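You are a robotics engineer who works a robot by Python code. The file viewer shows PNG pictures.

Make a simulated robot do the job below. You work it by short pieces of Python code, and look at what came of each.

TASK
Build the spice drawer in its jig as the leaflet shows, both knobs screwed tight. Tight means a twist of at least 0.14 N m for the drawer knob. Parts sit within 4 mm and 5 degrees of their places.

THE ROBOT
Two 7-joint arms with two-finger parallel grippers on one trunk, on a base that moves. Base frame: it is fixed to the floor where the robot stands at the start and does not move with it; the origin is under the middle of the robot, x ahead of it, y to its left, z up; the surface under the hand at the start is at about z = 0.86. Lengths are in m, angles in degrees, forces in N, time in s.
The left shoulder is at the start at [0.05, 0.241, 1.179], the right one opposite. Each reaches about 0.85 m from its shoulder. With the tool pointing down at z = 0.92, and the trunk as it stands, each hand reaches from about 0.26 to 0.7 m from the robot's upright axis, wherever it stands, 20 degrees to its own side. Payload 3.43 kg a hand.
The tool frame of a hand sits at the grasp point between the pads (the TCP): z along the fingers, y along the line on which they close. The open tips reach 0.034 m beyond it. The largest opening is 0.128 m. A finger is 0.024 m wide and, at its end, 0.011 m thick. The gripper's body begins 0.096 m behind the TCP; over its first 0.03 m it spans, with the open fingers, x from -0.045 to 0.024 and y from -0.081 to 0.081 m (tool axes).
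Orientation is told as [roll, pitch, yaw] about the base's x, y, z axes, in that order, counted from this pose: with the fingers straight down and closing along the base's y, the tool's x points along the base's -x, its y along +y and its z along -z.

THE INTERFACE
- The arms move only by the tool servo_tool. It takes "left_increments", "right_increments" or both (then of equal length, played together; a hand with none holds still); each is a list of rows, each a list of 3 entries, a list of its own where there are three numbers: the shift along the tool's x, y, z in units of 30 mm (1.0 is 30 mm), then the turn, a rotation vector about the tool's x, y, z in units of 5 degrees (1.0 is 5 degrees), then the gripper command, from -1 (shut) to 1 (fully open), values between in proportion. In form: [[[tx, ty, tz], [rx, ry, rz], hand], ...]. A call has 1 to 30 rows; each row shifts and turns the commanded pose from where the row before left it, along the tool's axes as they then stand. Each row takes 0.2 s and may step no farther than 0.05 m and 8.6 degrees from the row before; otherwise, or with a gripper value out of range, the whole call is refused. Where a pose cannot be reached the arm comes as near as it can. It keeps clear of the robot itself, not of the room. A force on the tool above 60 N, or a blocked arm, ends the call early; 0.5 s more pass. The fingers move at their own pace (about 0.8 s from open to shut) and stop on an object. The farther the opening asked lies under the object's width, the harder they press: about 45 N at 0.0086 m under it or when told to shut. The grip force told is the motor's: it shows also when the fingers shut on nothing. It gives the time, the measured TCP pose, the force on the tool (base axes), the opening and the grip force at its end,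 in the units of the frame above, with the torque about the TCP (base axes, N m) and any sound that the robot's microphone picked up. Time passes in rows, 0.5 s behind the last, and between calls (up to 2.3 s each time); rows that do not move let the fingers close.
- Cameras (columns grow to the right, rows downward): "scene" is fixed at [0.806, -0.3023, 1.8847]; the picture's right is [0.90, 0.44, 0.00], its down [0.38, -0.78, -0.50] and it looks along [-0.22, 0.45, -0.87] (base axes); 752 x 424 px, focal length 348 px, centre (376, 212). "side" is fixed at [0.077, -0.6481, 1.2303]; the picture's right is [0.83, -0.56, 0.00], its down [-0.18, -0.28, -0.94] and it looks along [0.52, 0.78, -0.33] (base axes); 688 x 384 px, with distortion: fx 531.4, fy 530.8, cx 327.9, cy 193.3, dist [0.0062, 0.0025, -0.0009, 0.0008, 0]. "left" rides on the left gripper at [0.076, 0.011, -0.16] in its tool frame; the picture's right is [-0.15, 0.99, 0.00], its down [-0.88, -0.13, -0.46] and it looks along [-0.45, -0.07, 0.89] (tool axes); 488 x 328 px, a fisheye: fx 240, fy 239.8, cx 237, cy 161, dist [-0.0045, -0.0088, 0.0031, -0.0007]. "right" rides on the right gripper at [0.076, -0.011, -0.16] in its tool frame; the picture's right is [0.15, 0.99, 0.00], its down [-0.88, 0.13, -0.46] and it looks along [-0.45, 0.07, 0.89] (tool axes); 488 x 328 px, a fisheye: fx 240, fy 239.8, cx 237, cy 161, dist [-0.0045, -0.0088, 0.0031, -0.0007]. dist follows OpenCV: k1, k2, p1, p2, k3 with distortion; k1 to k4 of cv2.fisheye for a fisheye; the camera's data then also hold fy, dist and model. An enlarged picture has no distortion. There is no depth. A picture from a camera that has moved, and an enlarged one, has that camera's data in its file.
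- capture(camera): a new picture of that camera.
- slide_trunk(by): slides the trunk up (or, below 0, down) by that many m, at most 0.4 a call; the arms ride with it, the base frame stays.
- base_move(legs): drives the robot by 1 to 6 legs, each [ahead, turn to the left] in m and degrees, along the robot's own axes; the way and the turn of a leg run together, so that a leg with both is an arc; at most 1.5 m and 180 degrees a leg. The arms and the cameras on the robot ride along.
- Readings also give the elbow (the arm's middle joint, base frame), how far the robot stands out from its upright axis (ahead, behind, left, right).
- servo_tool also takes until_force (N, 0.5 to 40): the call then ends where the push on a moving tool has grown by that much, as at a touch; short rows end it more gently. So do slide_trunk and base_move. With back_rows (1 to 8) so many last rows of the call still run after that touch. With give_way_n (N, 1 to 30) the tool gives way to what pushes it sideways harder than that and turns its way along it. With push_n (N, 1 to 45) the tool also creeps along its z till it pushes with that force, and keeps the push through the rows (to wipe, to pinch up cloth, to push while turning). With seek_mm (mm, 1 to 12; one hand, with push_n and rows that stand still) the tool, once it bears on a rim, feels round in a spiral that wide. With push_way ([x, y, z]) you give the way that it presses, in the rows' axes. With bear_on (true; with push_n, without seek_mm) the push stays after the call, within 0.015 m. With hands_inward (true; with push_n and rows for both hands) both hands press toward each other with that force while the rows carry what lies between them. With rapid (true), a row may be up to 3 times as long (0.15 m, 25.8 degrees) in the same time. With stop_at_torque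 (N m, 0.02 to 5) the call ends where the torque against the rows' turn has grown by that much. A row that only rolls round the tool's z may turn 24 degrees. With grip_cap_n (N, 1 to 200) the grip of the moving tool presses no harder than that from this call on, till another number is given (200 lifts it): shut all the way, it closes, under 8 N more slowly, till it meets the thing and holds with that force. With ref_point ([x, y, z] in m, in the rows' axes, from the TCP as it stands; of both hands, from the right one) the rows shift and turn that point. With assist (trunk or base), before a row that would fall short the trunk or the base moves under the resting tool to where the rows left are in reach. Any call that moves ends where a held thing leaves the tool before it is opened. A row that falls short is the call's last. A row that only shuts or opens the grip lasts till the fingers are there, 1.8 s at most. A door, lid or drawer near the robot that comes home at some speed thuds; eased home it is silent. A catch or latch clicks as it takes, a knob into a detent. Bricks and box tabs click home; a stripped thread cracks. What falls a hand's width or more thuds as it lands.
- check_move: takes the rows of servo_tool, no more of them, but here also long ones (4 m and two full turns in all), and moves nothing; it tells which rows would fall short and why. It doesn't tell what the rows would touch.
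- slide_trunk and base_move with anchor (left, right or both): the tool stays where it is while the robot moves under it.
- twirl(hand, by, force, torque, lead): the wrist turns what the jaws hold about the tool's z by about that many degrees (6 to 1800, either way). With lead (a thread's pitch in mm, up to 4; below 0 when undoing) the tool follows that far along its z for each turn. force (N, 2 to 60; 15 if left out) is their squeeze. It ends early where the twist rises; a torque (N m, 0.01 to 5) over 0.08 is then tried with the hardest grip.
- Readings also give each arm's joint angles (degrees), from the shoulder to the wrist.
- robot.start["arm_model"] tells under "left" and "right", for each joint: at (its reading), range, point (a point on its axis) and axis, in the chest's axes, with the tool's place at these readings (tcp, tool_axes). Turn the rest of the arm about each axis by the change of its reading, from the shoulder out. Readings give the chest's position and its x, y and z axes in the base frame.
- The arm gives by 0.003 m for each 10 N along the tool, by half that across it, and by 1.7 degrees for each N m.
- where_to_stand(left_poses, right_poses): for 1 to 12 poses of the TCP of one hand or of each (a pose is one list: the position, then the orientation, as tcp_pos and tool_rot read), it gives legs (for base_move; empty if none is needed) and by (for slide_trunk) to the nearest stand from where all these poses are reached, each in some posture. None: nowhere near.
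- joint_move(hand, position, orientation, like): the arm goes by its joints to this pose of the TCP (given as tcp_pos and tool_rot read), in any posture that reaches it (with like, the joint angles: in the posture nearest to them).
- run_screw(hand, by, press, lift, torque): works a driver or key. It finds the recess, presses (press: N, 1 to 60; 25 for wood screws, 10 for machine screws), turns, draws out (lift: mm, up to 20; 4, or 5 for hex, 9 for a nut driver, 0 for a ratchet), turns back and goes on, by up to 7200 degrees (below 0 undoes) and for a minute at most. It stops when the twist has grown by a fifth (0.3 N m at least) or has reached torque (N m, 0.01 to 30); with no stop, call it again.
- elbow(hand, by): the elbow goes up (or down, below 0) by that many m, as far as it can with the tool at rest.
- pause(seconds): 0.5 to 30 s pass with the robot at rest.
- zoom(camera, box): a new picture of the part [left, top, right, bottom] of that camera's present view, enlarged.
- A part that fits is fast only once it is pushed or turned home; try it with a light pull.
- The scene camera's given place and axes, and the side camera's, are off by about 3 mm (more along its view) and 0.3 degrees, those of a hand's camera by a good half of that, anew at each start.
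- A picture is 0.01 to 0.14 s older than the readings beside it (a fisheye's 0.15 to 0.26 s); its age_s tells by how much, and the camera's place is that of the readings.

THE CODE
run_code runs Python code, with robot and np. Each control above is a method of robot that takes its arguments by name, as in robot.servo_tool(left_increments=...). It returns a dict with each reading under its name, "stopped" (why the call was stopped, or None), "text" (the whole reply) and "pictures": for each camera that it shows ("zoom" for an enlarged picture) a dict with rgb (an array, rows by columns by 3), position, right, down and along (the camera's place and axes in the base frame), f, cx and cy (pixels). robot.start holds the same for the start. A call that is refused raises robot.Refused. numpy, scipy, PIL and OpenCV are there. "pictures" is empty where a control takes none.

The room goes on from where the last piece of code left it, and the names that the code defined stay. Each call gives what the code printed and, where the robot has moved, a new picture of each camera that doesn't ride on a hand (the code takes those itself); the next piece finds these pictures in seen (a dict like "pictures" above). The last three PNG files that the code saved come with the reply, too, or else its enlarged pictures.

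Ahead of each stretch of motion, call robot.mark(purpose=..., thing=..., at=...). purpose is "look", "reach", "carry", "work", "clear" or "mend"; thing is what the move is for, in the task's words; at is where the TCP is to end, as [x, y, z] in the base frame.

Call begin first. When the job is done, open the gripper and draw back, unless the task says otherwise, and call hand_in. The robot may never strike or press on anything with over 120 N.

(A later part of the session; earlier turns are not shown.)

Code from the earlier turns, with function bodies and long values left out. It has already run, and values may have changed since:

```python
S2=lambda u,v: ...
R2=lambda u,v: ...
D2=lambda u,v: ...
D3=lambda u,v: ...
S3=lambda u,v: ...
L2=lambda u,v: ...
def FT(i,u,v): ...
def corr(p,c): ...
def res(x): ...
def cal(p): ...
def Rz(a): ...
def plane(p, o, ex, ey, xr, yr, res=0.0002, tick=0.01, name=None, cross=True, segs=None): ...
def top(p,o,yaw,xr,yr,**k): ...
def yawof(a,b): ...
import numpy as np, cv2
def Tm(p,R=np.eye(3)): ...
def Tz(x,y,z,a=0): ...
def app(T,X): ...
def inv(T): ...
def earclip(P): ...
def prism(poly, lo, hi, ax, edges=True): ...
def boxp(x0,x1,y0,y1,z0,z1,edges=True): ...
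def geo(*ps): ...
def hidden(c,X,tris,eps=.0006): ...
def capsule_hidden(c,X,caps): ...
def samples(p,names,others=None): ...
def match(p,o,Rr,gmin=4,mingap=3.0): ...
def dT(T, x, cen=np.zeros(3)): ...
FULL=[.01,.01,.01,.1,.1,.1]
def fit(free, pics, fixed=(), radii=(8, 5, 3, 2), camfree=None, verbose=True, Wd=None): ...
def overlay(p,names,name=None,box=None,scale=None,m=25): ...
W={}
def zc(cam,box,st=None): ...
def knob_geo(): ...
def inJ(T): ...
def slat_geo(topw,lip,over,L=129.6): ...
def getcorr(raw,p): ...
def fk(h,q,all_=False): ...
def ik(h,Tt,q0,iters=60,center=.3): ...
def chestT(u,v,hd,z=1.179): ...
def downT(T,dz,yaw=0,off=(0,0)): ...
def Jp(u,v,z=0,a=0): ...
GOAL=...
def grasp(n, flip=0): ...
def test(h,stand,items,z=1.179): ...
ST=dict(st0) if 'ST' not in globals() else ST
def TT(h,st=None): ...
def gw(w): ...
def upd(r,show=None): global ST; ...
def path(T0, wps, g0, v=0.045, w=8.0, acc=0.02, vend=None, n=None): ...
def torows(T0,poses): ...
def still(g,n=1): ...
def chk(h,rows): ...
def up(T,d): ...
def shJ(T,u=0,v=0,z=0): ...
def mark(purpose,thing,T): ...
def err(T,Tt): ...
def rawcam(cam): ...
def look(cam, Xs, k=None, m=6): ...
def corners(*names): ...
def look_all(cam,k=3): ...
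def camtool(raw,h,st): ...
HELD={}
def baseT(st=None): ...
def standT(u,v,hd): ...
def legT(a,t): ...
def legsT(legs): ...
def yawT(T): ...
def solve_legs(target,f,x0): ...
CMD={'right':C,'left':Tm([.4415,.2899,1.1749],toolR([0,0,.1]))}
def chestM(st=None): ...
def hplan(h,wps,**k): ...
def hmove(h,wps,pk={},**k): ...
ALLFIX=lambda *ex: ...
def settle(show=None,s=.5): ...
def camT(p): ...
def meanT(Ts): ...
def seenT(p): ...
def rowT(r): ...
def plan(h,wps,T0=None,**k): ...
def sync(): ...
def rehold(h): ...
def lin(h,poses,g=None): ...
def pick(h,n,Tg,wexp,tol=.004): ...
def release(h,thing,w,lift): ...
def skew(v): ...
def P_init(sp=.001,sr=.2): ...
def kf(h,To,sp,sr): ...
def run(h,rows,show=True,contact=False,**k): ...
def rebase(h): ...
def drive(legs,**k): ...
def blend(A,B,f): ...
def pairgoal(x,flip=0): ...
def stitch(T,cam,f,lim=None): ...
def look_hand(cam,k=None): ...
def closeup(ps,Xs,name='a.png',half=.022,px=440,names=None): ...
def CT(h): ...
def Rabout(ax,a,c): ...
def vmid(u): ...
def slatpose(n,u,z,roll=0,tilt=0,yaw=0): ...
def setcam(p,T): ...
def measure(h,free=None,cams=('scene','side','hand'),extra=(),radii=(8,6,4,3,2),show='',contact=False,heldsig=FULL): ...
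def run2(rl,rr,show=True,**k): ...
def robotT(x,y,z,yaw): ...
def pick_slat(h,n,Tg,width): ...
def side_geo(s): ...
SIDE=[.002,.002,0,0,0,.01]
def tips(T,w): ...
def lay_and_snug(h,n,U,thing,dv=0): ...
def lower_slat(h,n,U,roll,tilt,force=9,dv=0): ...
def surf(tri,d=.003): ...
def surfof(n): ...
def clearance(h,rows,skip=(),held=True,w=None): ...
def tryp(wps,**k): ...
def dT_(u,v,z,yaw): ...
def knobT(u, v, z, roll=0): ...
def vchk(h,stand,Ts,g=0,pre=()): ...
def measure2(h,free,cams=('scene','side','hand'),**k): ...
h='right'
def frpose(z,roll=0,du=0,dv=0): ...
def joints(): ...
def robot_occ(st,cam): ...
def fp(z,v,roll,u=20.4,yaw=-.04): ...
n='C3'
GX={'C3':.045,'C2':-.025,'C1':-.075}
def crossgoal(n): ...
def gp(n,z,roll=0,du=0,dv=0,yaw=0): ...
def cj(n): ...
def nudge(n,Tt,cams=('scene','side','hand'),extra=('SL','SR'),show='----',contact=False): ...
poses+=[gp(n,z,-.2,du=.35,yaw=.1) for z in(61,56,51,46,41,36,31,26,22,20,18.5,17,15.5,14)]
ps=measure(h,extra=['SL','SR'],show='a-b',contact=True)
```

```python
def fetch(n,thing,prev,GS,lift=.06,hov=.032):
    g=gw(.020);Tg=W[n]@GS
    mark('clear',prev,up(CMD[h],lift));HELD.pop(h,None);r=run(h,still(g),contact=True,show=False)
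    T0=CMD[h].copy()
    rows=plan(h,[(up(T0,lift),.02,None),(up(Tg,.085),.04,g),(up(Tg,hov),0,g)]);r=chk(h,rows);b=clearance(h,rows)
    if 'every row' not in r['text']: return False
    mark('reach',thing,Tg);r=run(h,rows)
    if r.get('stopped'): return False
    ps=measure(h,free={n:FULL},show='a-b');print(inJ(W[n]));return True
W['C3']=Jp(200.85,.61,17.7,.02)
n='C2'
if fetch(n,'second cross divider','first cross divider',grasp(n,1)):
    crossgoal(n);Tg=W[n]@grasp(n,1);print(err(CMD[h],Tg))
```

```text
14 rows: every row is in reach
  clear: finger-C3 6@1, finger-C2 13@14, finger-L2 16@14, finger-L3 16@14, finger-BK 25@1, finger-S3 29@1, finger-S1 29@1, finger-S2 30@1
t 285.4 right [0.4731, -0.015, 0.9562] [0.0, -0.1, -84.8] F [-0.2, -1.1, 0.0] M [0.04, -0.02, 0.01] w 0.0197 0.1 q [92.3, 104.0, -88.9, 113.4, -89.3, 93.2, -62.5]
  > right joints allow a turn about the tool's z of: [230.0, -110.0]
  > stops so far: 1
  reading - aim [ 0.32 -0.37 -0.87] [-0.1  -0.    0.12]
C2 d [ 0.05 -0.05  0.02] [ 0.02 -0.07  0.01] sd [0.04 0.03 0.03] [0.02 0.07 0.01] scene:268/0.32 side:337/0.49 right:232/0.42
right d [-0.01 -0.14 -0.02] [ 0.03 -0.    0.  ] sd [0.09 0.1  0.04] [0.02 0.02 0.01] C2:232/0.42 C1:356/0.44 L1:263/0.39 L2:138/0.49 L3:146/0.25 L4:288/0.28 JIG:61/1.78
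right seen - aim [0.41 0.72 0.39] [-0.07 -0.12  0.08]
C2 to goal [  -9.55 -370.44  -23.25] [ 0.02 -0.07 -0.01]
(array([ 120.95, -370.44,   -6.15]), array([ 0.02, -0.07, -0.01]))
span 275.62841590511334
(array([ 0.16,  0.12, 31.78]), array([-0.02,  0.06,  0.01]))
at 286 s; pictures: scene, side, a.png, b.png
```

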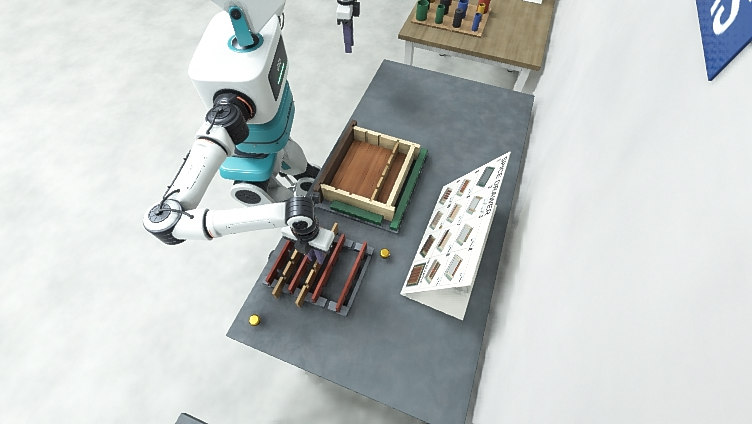

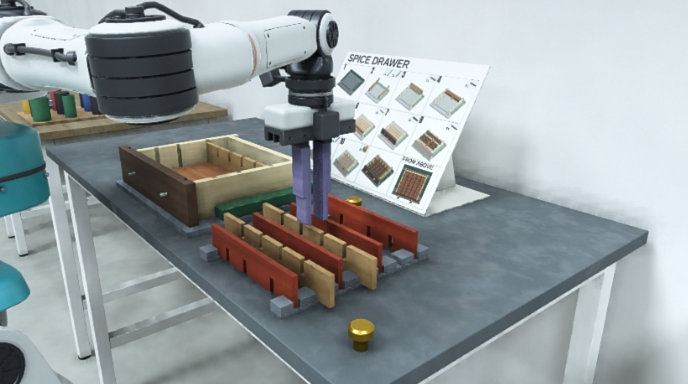

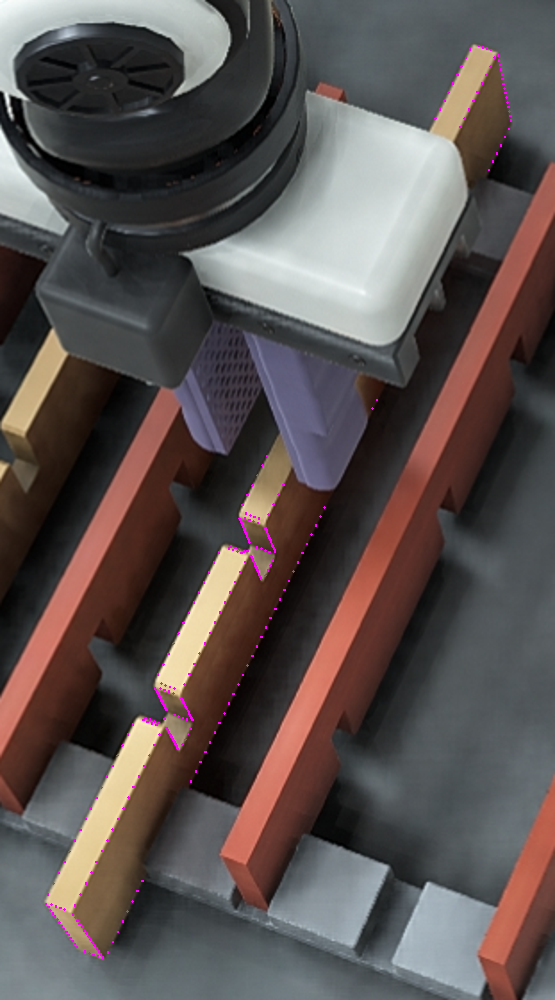

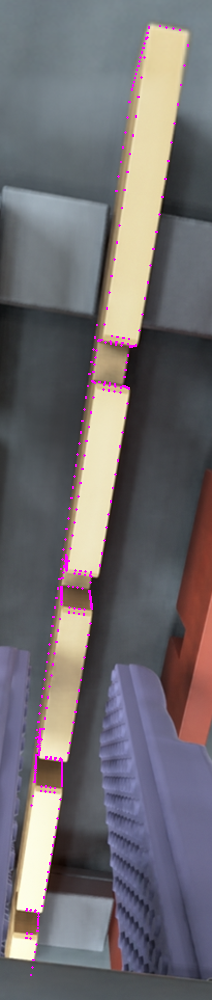

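```python
def carry_cross(n,thing,VT=.6):
    Tg=W[n]@grasp(n,1)
    ok=pick(h,n,Tg,.0079)
    if not ok: return
    crossgoal(n);dv=VT-inJ(GOAL[n])[0][1];GOAL[n]=shJ(GOAL[n],0,dv,0)
    rows=hplan(h,[(up(W[n],.018),.006),(up(W[n],.105),.03),(gp(n,100),.012),(gp(n,76.5,-.4),0)]);r=chk(h,rows);clearance(h,rows)
    if 'every row' not in r['text']: return
    mark('carry',thing,GOAL[n]@inv(HELD[h][1]))
    r=run(h,rows);sync()
    ps=measure(h,free={'SL':SIDE,'SR':SIDE},extra=['SL','SR'],show='a-b');crossgoal(n);GOAL[n]=shJ(GOAL[n],0,VT-inJ(GOAL[n])[0][1],0);cj(n);return ps
ps=carry_cross(n,'second cross divider')
```

```text
t 287.6 right [0.4736, -0.0154, 0.9252] [-0.1, -0.1, -84.8] F [0.7, 1.2, -0.1] M [-0.01, 0.03, 0.04] w 0.007 45.0 q [89.2, 104.0, -92.5, 113.2, -91.2, 87.0, -62.6]
  > right joints allow a turn about the tool's z of: [230.0, -110.0]
  > stops so far: 1
  reading - aim [ 0.81 -0.74  0.11] [-0.12  0.17  0.11]
grip 0.007 True
span 275.62841590511334
14 rows: every row is in reach
  clear: part-RACK 0@1, part-SL 6@14, part-SR 8@14, part-TABLE 10@1, finger-L3 19@1, finger-L2 19@1, part-L3 29@2, part-L2 29@1
t 290.9 right [0.4491, 0.3569, 1.0083] [0.0, -0.3, -84.8] F [0.3, -0.8, -0.8] M [0.04, 0.01, -0.01] w 0.007 44.8 q [96.1, 42.4, -84.9, 109.9, -82.5, 97.4, -3.7]
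  > right joints allow a turn about the tool's z of: [180.0, -170.0]
  > stops so far: 1
  reading - aim [-0.09  0.83  0.54] [ 0.1  -0.01  0.13]
C2 d [-0.47  0.16  0.61] [ 0.08 -0.04  0.05] sd [0.05 0.05 0.03] [0.02 0.08 0.01] scene:248/0.40 side:370/0.39 right:179/0.55
SL d [0.07 0.08 0.  ] [0.   0.   0.03] sd [0.03 0.03 0.  ] [0.   0.   0.02] scene:118/0.44 side:186/0.56 right:315/0.78
SR d [0.1  0.04 0.  ] [0.   0.   0.03] sd [0.05 0.05 0.  ] [0.   0.   0.03] scene:222/0.35 side:226/0.61 right:11/0.75
right d [-0.17 -0.01  0.04] [-0.01 -0.03 -0.02] sd [0.1  0.1  0.06] [0.02 0.02 0.01] C2:179/0.55 SL:315/0.78 SR:11/0.75 BK:173/0.52 FR:210/0.46 S2:9/1.51 S3:96/0.72 S5:52/0.37 S6:103/0.93 C3:222/
right seen - aim [ 0.86  1.15 -0.38] [0.17 0.04 0.07]
C2 to goal [ 0.41  1.52 59.25] [-0.17  0.03  0.12]
SL to goal [ 0.06  0.03 -0.22] [ 0.    0.   -0.24]
SR to goal [-0.11  0.17  0.02] [ 0.    0.   -0.24]
span 275.6676057347856
SL du 0.03  end gap -0.57  above top 7.07 | SR du 0.60  end gap 3.25  above top 7.64 | [130.8    2.11  76.75] [-0.17  0.03  0.09]
at 291 s; pictures: scene, side, a.png, b.png
```

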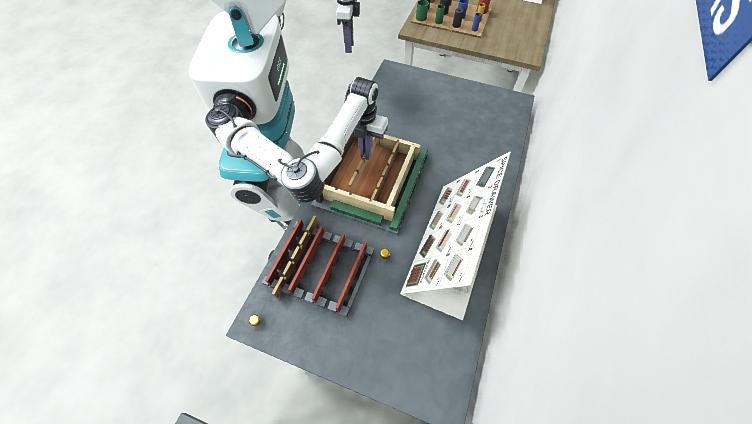

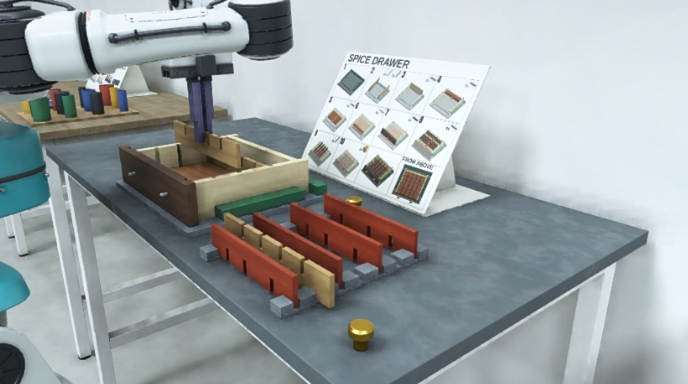

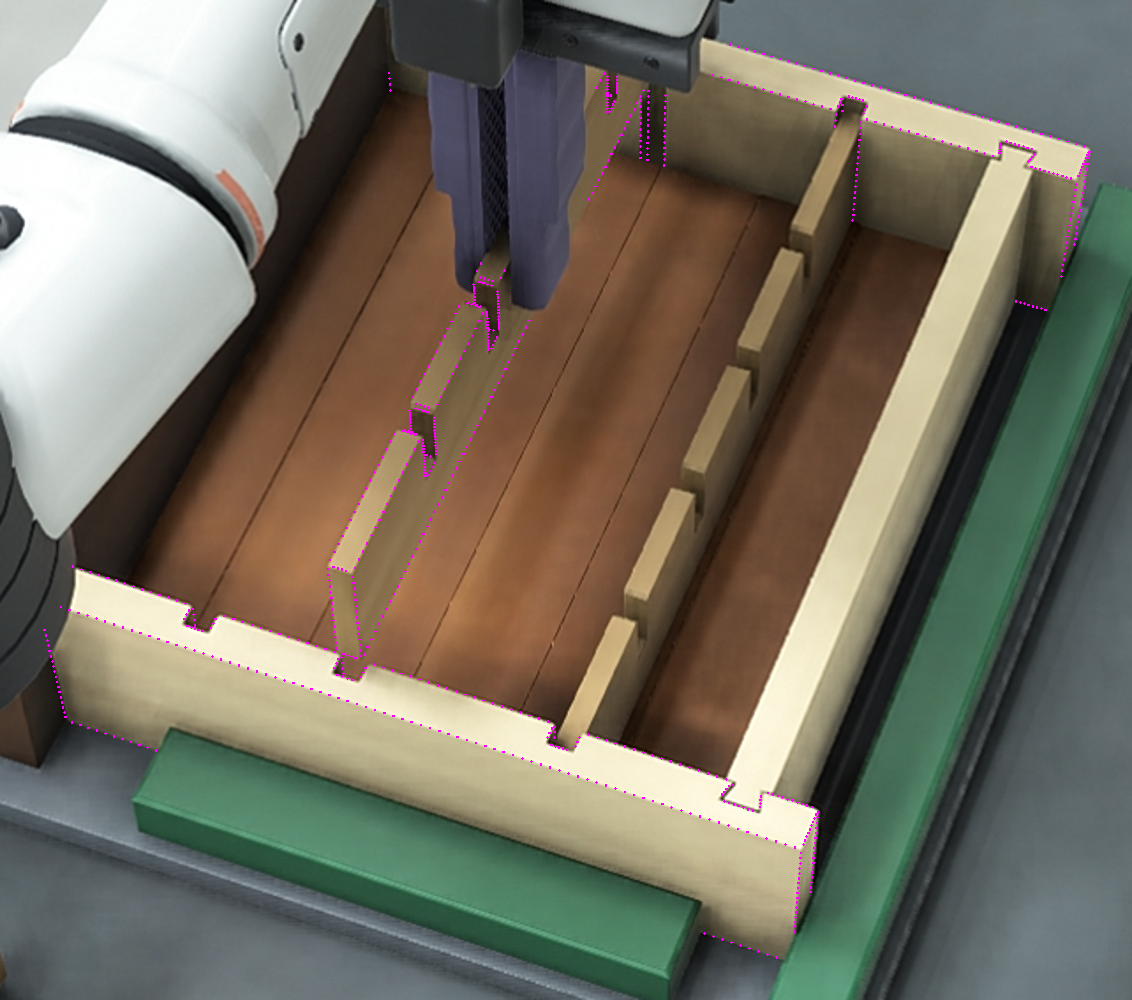

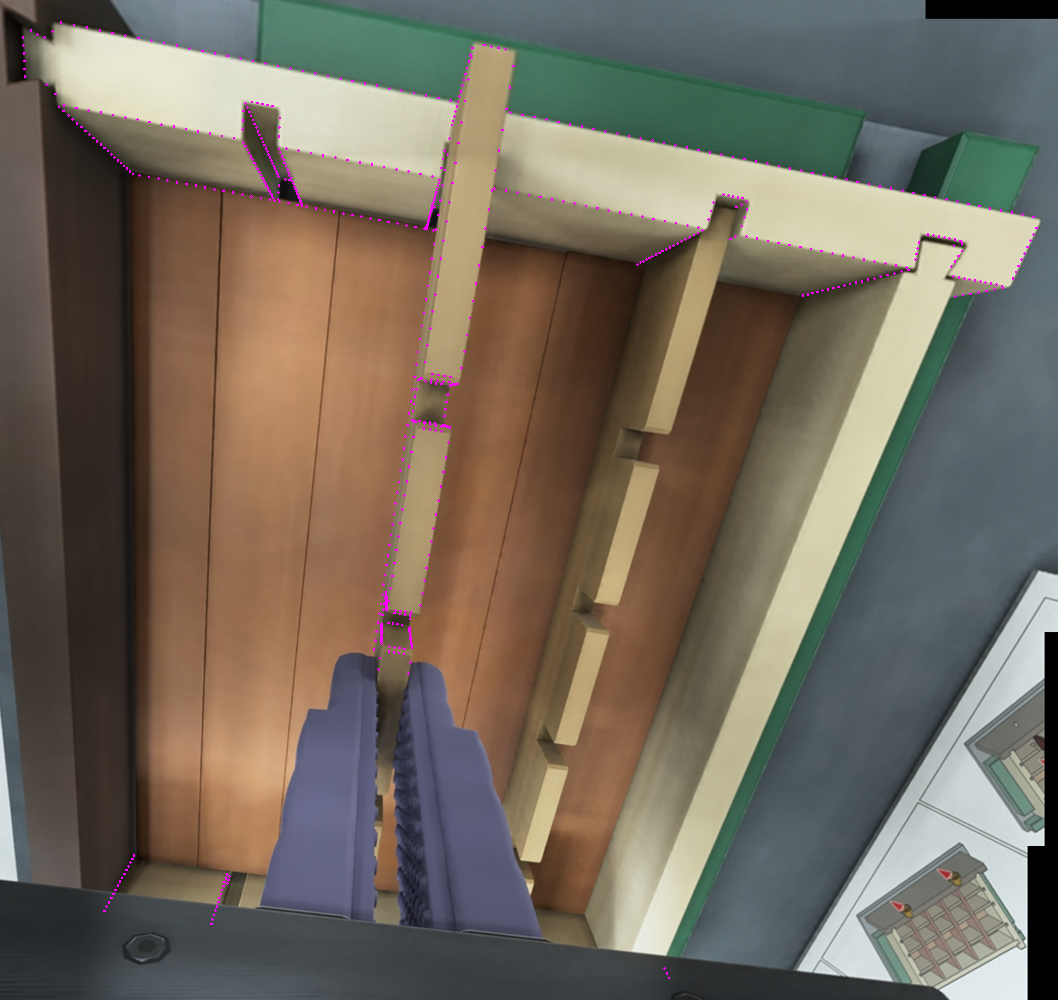

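```python
def enter(n,dv=-.4,du=0,yaw=0,roll=-.15):
    A=gp(n,71.5,roll,du,dv,yaw)
    poses=[blend(W[n],A,.6),A]+[gp(n,z,roll,du,dv,yaw) for z in(70.2,69,67.8)]
    r=run(h,lin(h,poses),contact=True)
    ps=measure(h,extra=['SL','SR'],show='---',contact=True);o=cj(n);print(ST['right_mean force'],ST['right_ft_torque'])
    closeup([ps[0],ps[1],ps[2]],[app(W[s],[GX[n],0,.0694]) for s in('SL','SR')],half=.02,px=400,names=[n,'SL','SR']);return o
o=enter(n)
```

```text
t 292.6 right [0.451, 0.3554, 0.9984] [-0.1, -0.3, -84.8] F [-0.6, -1.0, -0.1] M [-0.01, 0.02, 0.0] w 0.007 45.4 q [95.2, 42.9, -85.4, 110.5, -83.5, 96.6, -3.7]
  > right joints allow a turn about the tool's z of: [170.0, -160.0]
  > stops so far: 1
  reading - aim [ 1.95  0.94 -0.43] [0.08 0.12 0.25]
C2 d [-0.62 -1.22  0.29] [-0.09 -0.08 -0.07] sd [0.05 0.04 0.03] [0.02 0.08 0.01] scene:235/0.34 side:359/0.37 right:165/0.52
right d [-0.09  0.04  0.03] [-0.01 -0.01 -0.02] sd [0.1  0.09 0.05] [0.02 0.02 0.01] C2:165/0.52 SR:12/0.67 SL:336/0.85 BK:187/0.61 FR:199/0.46 S2:9/1.56 S3:94/0.78 S4:3/2.03 S5:45/0.39 S6:99/1.0
right seen - aim [ 0.96  1.36 -0.32] [0.11 0.11 0.19]
C2 to goal [ 0.11 -0.05 50.29] [-0.15  0.06  0.12]
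SL du -0.18  end gap 0.98  above top -1.84 | SR du 0.40  end gap 1.69  above top -1.38 | [130.59   0.56  67.79] [-0.15  0.06  0.09]
[-0.27, -0.29, -0.86] [0.02, 0.01, -0.02]
at 293 s; pictures: scene, side, a.png
```

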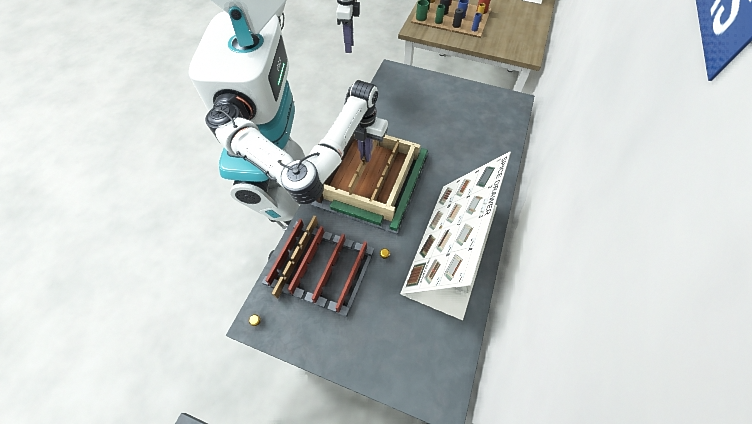

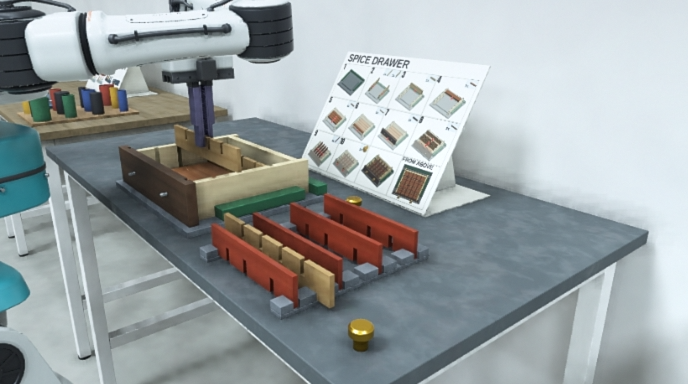

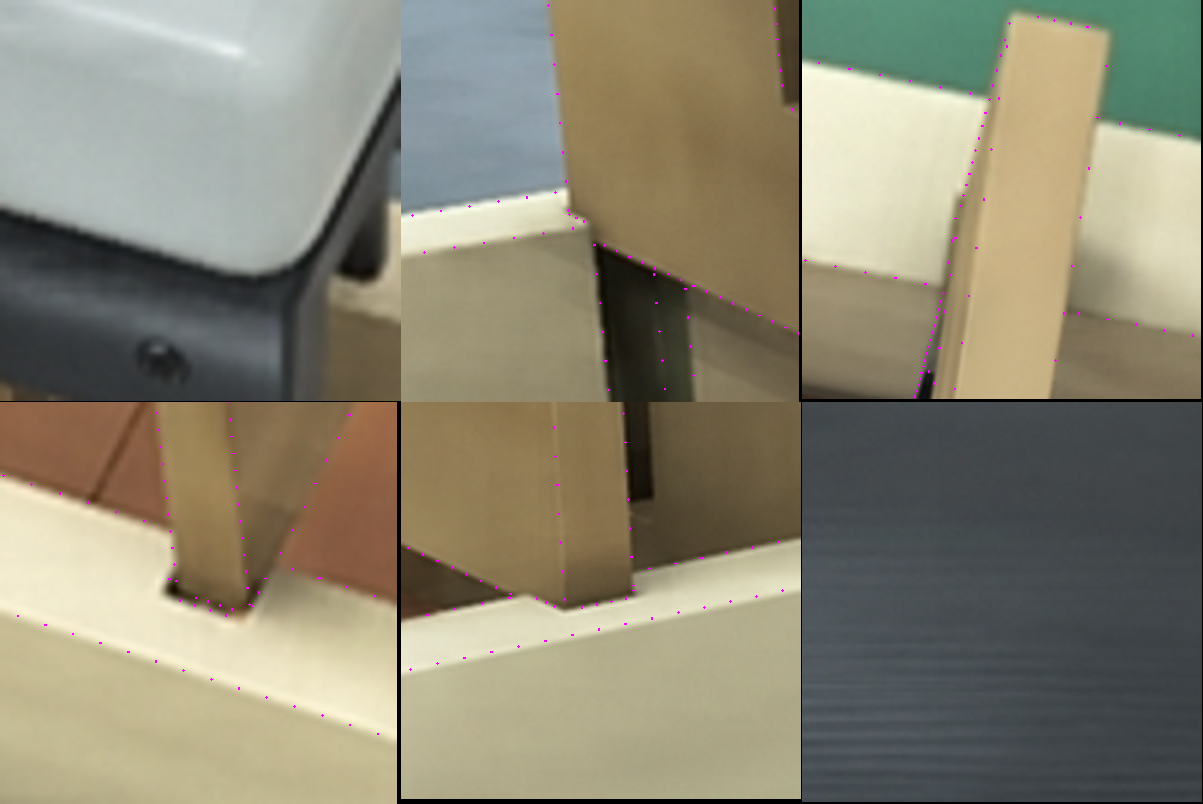

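```python
def slide_down(n,dv=0,du=0,yaw=0,roll=0):
    z0=inJ(W[n])[0][2]
    zs=list(np.linspace(z0,21.5,int(np.ceil((z0-21.5)/5))+1)[1:])+[19.5,18,16.5,15,13.5]
    poses=[]
    for i,z in enumerate(zs):
        f=min(1,(i+1)/4);poses.append(blend(shJ(W[n],0,0,z-z0),gp(n,z,roll,du,dv,yaw),f))
    r=run(h,lin(h,poses),contact=True,until_force=5);print(inJ(W[n]))
    ps=measure(h,extra=['SL','SR'],show='a-b',contact=True);print(ST['right_mean force'],ST['right_ft_torque']);return ps
ps=slide_down(n);cj(n)
```

```text
t 296.6 right [0.4497, 0.3546, 0.9484] [0.0, -0.2, -84.8] F [-0.4, -0.3, 1.4] M [0.07, 0.02, 0.02] w 0.007 45.0 q [89.8, 43.5, -88.2, 111.6, -89.5, 91.7, -3.6]
STOPPED stopped in row 15 (right hand): the force on the tool changed by as much as was asked; the commanded pose now lies on the row's line, as far along as the tool got
  > right joints allow a turn about the tool's z of: [170.0, -160.0]
  > stops so far: 1
  > stopped in row 15 (right hand): the force on the tool changed by as much as was asked; the commanded pose now lies on the row's line, as far along as the tool got
  reading - aim [0.76 0.37 0.  ] [0.03 0.08 0.37]
(array([130.47,   0.6 ,  17.37]), array([-0.  ,  0.  , -0.03]))
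C2 d [-0.66 -1.56  0.14] [-0.11 -0.27 -0.23] sd [0.06 0.04 0.03] [0.03 0.09 0.02] scene:129/0.55 side:228/0.52 right:155/0.47
right d [-0.17 -0.09 -0.04] [ 0.03 -0.03 -0.03] sd [0.08 0.07 0.03] [0.02 0.02 0.01] C2:155/0.47 SL:291/0.98 BK:142/0.32 FR:124/0.54 S2:11/1.98 S3:82/0.80 S5:3/0.41 S6:58/0.55 C3:258/1.08 JIG:42/
right seen - aim [0.95 1.74 0.28] [0.08 0.1  0.32]
C2 to goal [0.08 0.38 0.27] [-0.03 -0.12  0.09]
[-0.24, 0.1, 0.47] [0.06, 0.02, 0.0]
SL du -0.14  end gap 0.56  above top -51.58 | SR du 0.29  end gap 2.11  above top -51.68 | [130.56   0.98  17.77] [-0.03 -0.12  0.06]
at 297 s; pictures: scene, side, a.png, b.png
```

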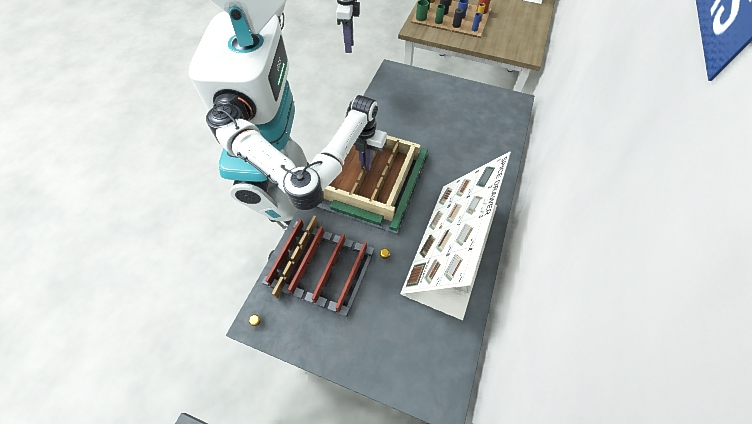

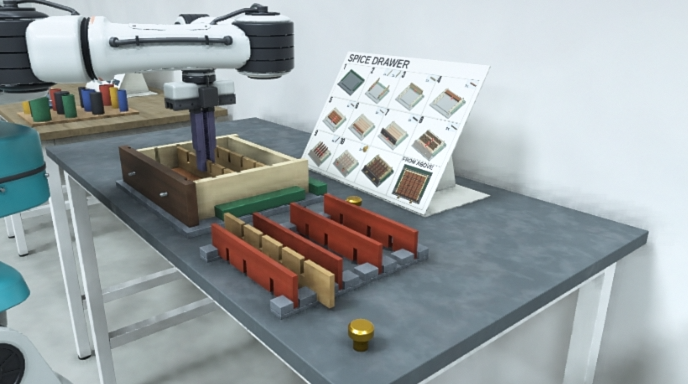

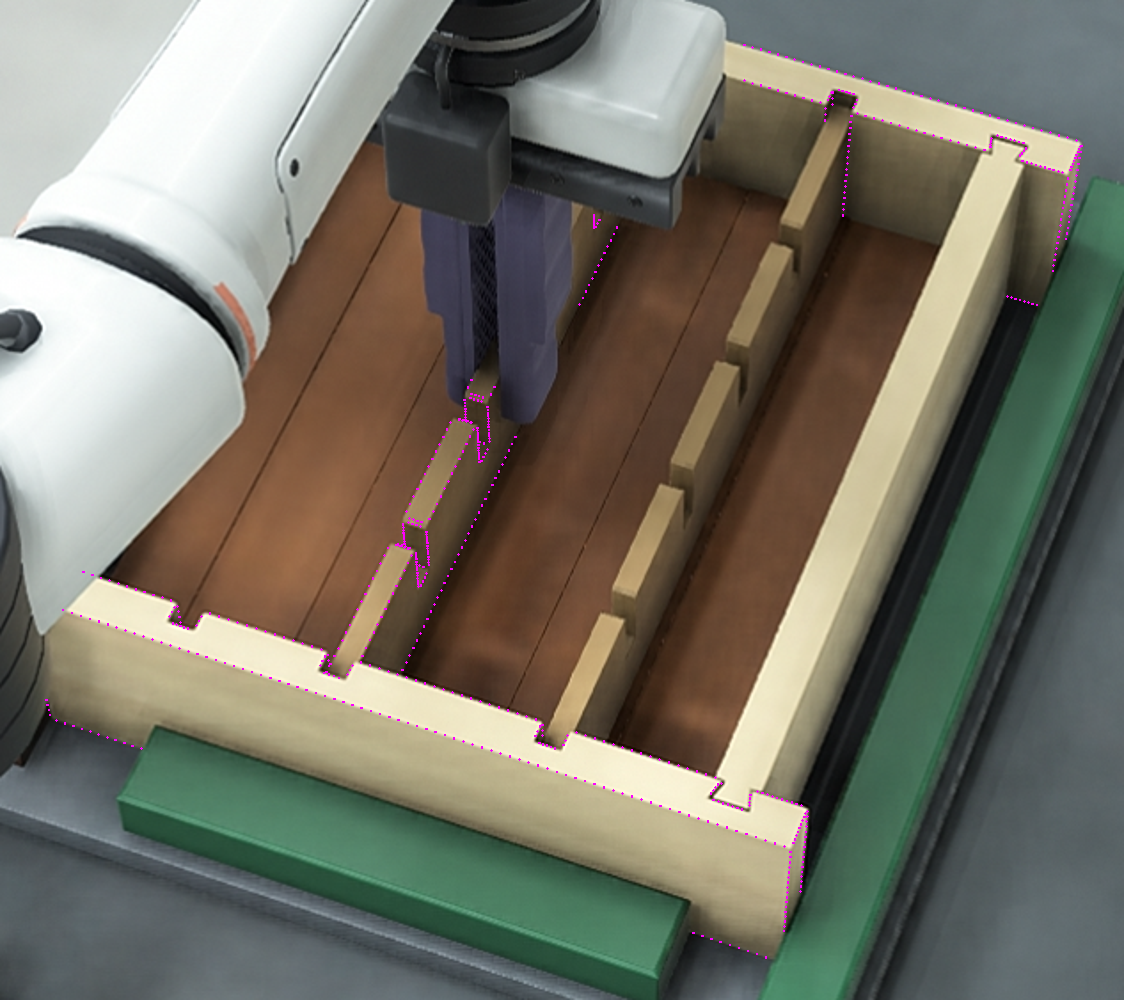

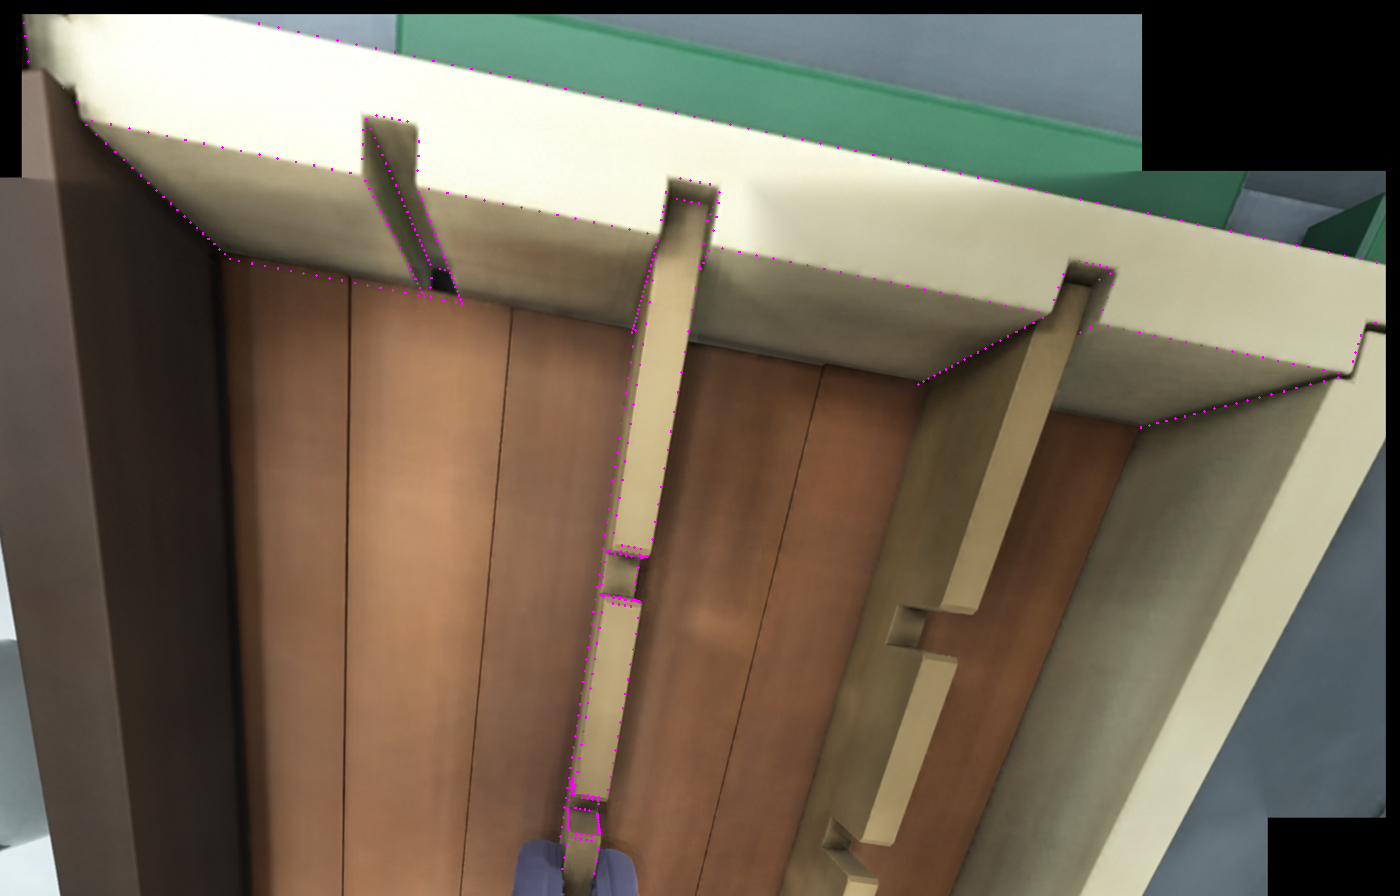

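```python
W['C2']=Jp(130.56,.98,17.7,.06)
n='C1'
if fetch(n,'third cross divider','second cross divider',grasp(n,1)):
    print(err(CMD[h],W[n]@grasp(n,1)))
```

```text
14 rows: every row is in reach
  clear: finger-C2 5@1, finger-C1 13@14, finger-L2 16@14, finger-L1 16@14, finger-S4 28@1, finger-S2 28@1
t 300.8 right [0.3996, -0.0201, 0.9577] [-0.1, -0.1, -85.1] F [0.4, -0.6, 0.1] M [-0.01, 0.01, -0.02] w 0.0199 0.0 q [91.1, 117.4, -87.6, 126.9, -88.3, 93.1, -62.2]
  > right joints allow a turn about the tool's z of: [230.0, -110.0]
  > stops so far: 1
  reading - aim [0.74 1.01 0.6 ] [-0.1   0.1  -0.19]
C1 d [ 0.04 -0.05 -0.02] [ 0.02 -0.06 -0.  ] sd [0.05 0.03 0.03] [0.02 0.07 0.01] scene:297/0.23 side:353/0.57 right:204/0.42
right d [-0.03 -0.04  0.02] [ 0.01 -0.01  0.  ] sd [0.1  0.11 0.08] [0.02 0.02 0.02] C1:204/0.42 L1:107/0.48 L2:121/0.27 L3:289/0.28 L4:299/0.34 JIG:31/1.94
right seen - aim [ 0.92 -0.19  0.42] [-0.03  0.05 -0.12]
C1 to goal [ -33.65 -370.38  -23.26] [ 0.01 -0.06 -0.01]
(array([  46.85, -370.38,   -6.16]), array([ 0.01, -0.06, -0.01]))
(array([ 0.14,  0.09, 32.56]), array([-0.02,  0.06,  0.  ]))
at 301 s; pictures: scene, side, a.png, b.png
```

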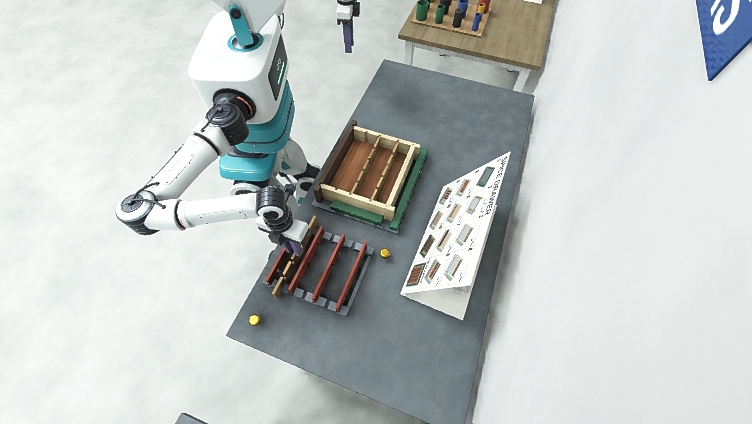

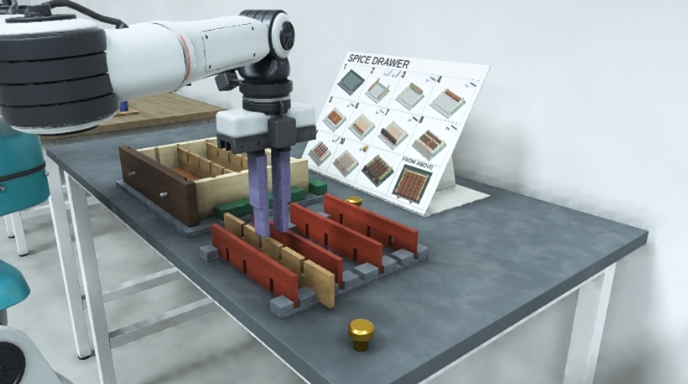

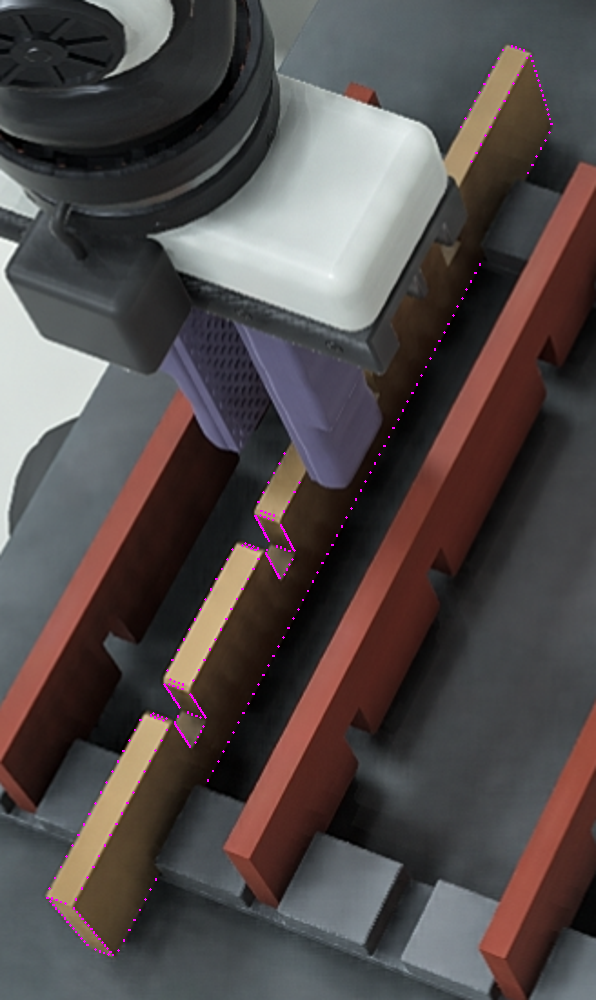

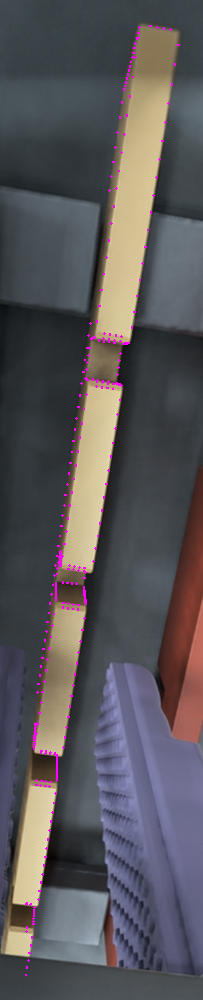

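```python
ps=carry_cross(n,'third cross divider',VT=.9)
```

```text
t 303.1 right [0.4013, -0.0209, 0.9243] [-0.1, -0.1, -85.0] F [-0.7, -0.9, 0.7] M [-0.04, 0.03, 0.02] w 0.0071 45.2 q [88.7, 117.2, -92.9, 126.8, -91.9, 86.4, -62.0]
  > right joints allow a turn about the tool's z of: [230.0, -110.0]
  > stops so far: 1
  reading - aim [ 2.39  0.13 -0.78] [-0.11  0.16 -0.08]
grip 0.0071 True
span 275.6685795288037
14 rows: every row is in reach
  clear: part-RACK 0@1, part-SL 6@14, part-SR 8@14, part-TABLE 10@1, finger-L2 18@1, finger-L1 19@1, part-FR 29@5, part-L2 29@2
t 306.2 right [0.4001, 0.354, 1.0072] [-0.1, -0.4, -85.0] F [-0.2, 0.1, -0.7] M [-0.02, 0.03, 0.01] w 0.0071 45.4 q [91.2, 42.2, -78.4, 119.6, -82.9, 100.6, 6.6]
  > right joints allow a turn about the tool's z of: [170.0, -180.0]
  > stops so far: 1
  reading - aim [ 0.71  1.96 -0.4 ] [ 0.    0.1  -0.07]
C1 d [-0.1  -0.69  0.07] [0.02 0.11 0.12] sd [0.05 0.05 0.03] [0.02 0.08 0.02] scene:249/0.30 side:343/0.50 right:170/0.80
SL d [-0.09 -0.03  0.  ] [0.   0.   0.09] sd [0.04 0.03 0.  ] [0.   0.   0.02] scene:171/0.33 side:151/0.55 right:248/0.79
SR d [-0.26 -0.03  0.  ] [ 0.    0.   -0.02] sd [0.06 0.05 0.  ] [0.   0.   0.04] scene:214/0.43 side:221/0.66 right:7/0.90
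right d [0.25 0.67 0.08] [-0.11  0.03  0.07] sd [0.1  0.11 0.06] [0.02 0.02 0.01] C1:170/0.80 SL:248/0.79 SR:7/0.90 BK:172/0.51 FR:225/0.68 S1:1/2.52 S2:7/1.63 S3:94/0.72 S5:20/0.25 S6:20/0.14
right seen - aim [ 0.56  1.26 -0.77] [ 0.27  0.06 -0.05]
C1 to goal [ 0.21  1.06 58.22] [-0.19  0.09  0.02]
SL to goal [-0.04  0.01 -0.22] [ 0.    0.   -0.15]
SR to goal [-0.37  0.16  0.02] [ 0.    0.   -0.26]
span 275.51211868571625
SL du 0.26  end gap -0.35  above top 5.97 | SR du 0.49  end gap 2.86  above top 6.66 | [80.68  1.96 75.72] [-0.19  0.09 -0.02]
at 307 s; pictures: scene, side, a.png, b.png
```

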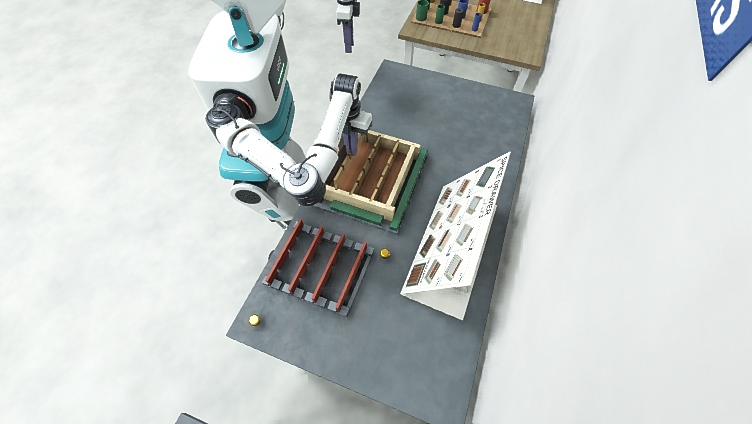

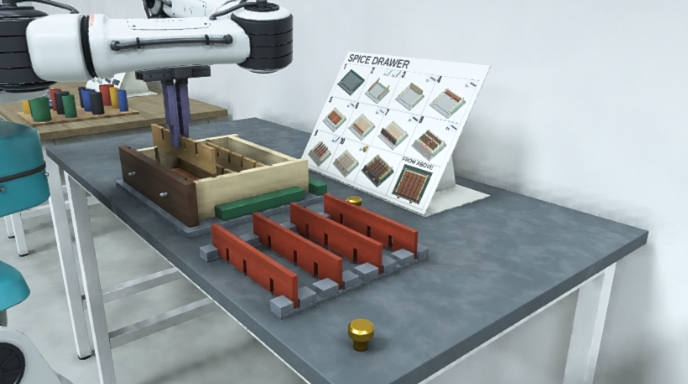

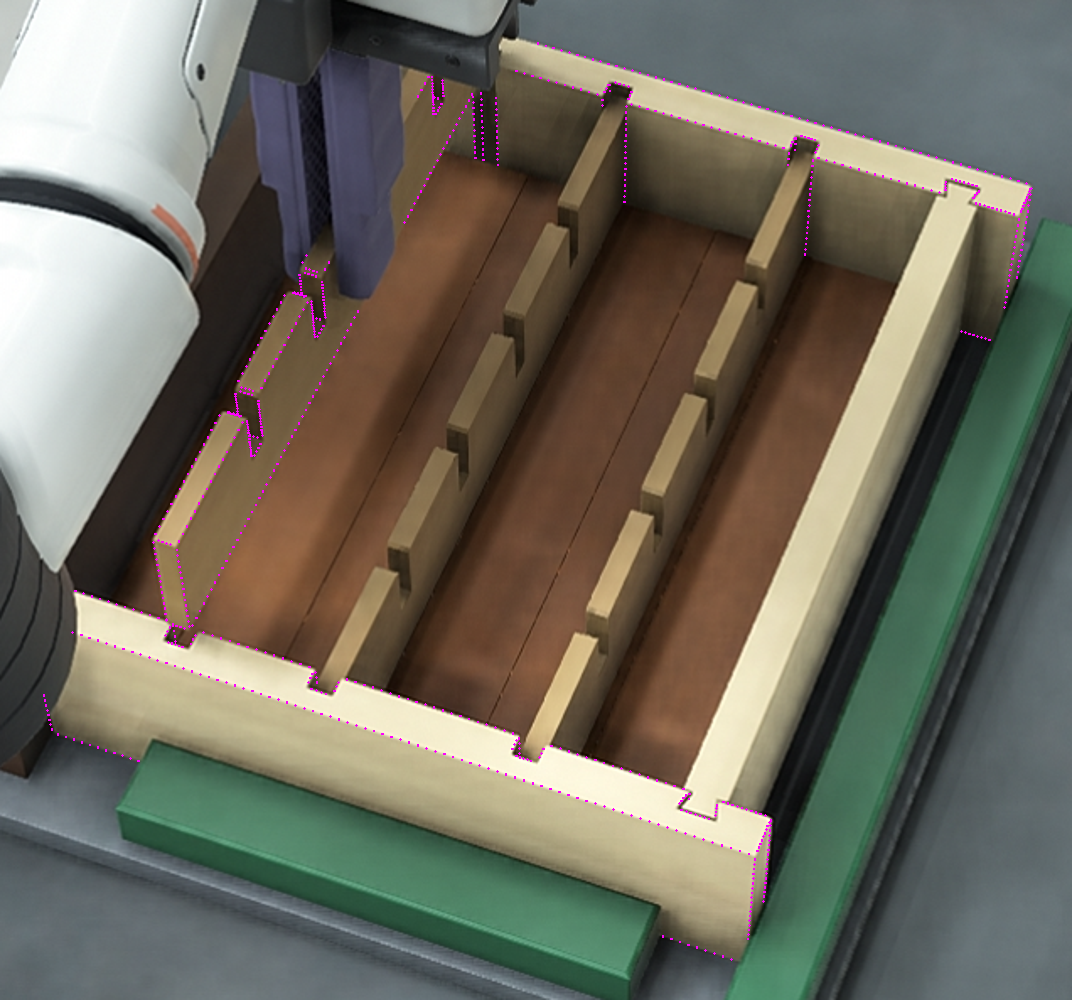

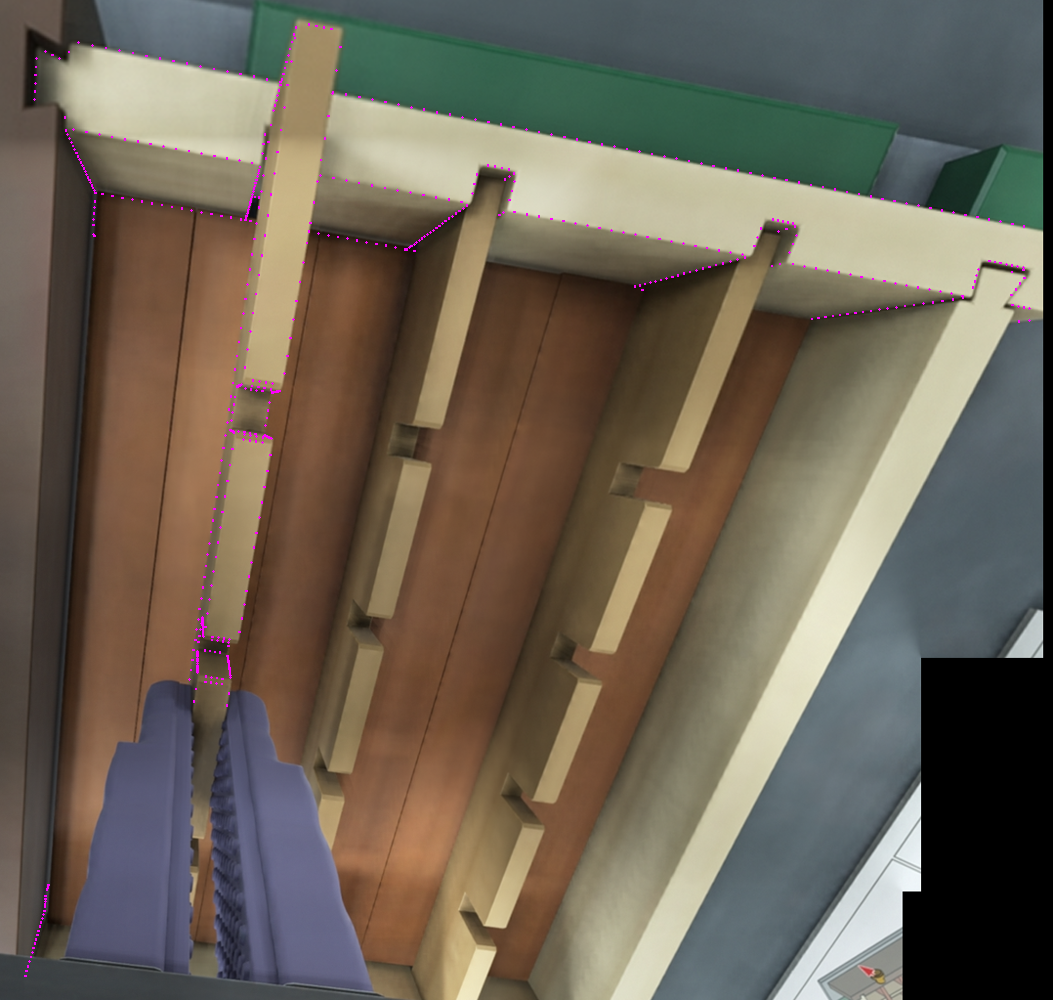

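```python
o=enter(n,dv=-.6,du=0)
if o[:,2].max()<-.6:
    ps=slide_down(n,dv=-.1);cj(n)
```

```text
t 308.0 right [0.4, 0.3514, 1.0008] [-0.1, -0.4, -85.0] F [-0.3, -0.7, -1.1] M [-0.03, 0.0, 0.02] w 0.0071 45.2 q [90.3, 42.9, -78.8, 120.3, -83.8, 100.0, 6.3]
  > right joints allow a turn about the tool's z of: [160.0, -180.0]
  > stops so far: 1
  reading - aim [0.75 0.88 1.4 ] [-0.04  0.18 -0.01]
C1 d [-0.45 -1.22  1.16] [-0.19 -0.06  0.01] sd [0.05 0.04 0.03] [0.02 0.07 0.01] scene:241/0.29 side:358/0.40 right:165/0.50
right d [-0.    0.07 -0.01] [-0.01  0.   -0.  ] sd [0.08 0.1  0.05] [0.02 0.02 0.01] C1:165/0.50 SR:6/0.27 SL:235/0.82 BK:164/0.37 FR:221/0.65 S1:2/1.93 S2:8/1.50 S3:94/0.76 S4:3/1.19 S5:13/0.26 
right seen - aim [ 0.62  0.62 -0.18] [ 0.11  0.07 -0.03]
C1 to goal [ 0.   -1.02 51.22] [-0.24  0.02 -0.01]
SL du 0.04  end gap 1.73  above top -1.12 | SR du -0.03  end gap 0.79  above top -0.24 | [80.3  -0.12 68.72] [-0.24  0.02 -0.08]
[0.01, -0.44, -0.58] [-0.02, 0.04, -0.01]
at 309 s; pictures: scene, side, a.png
```

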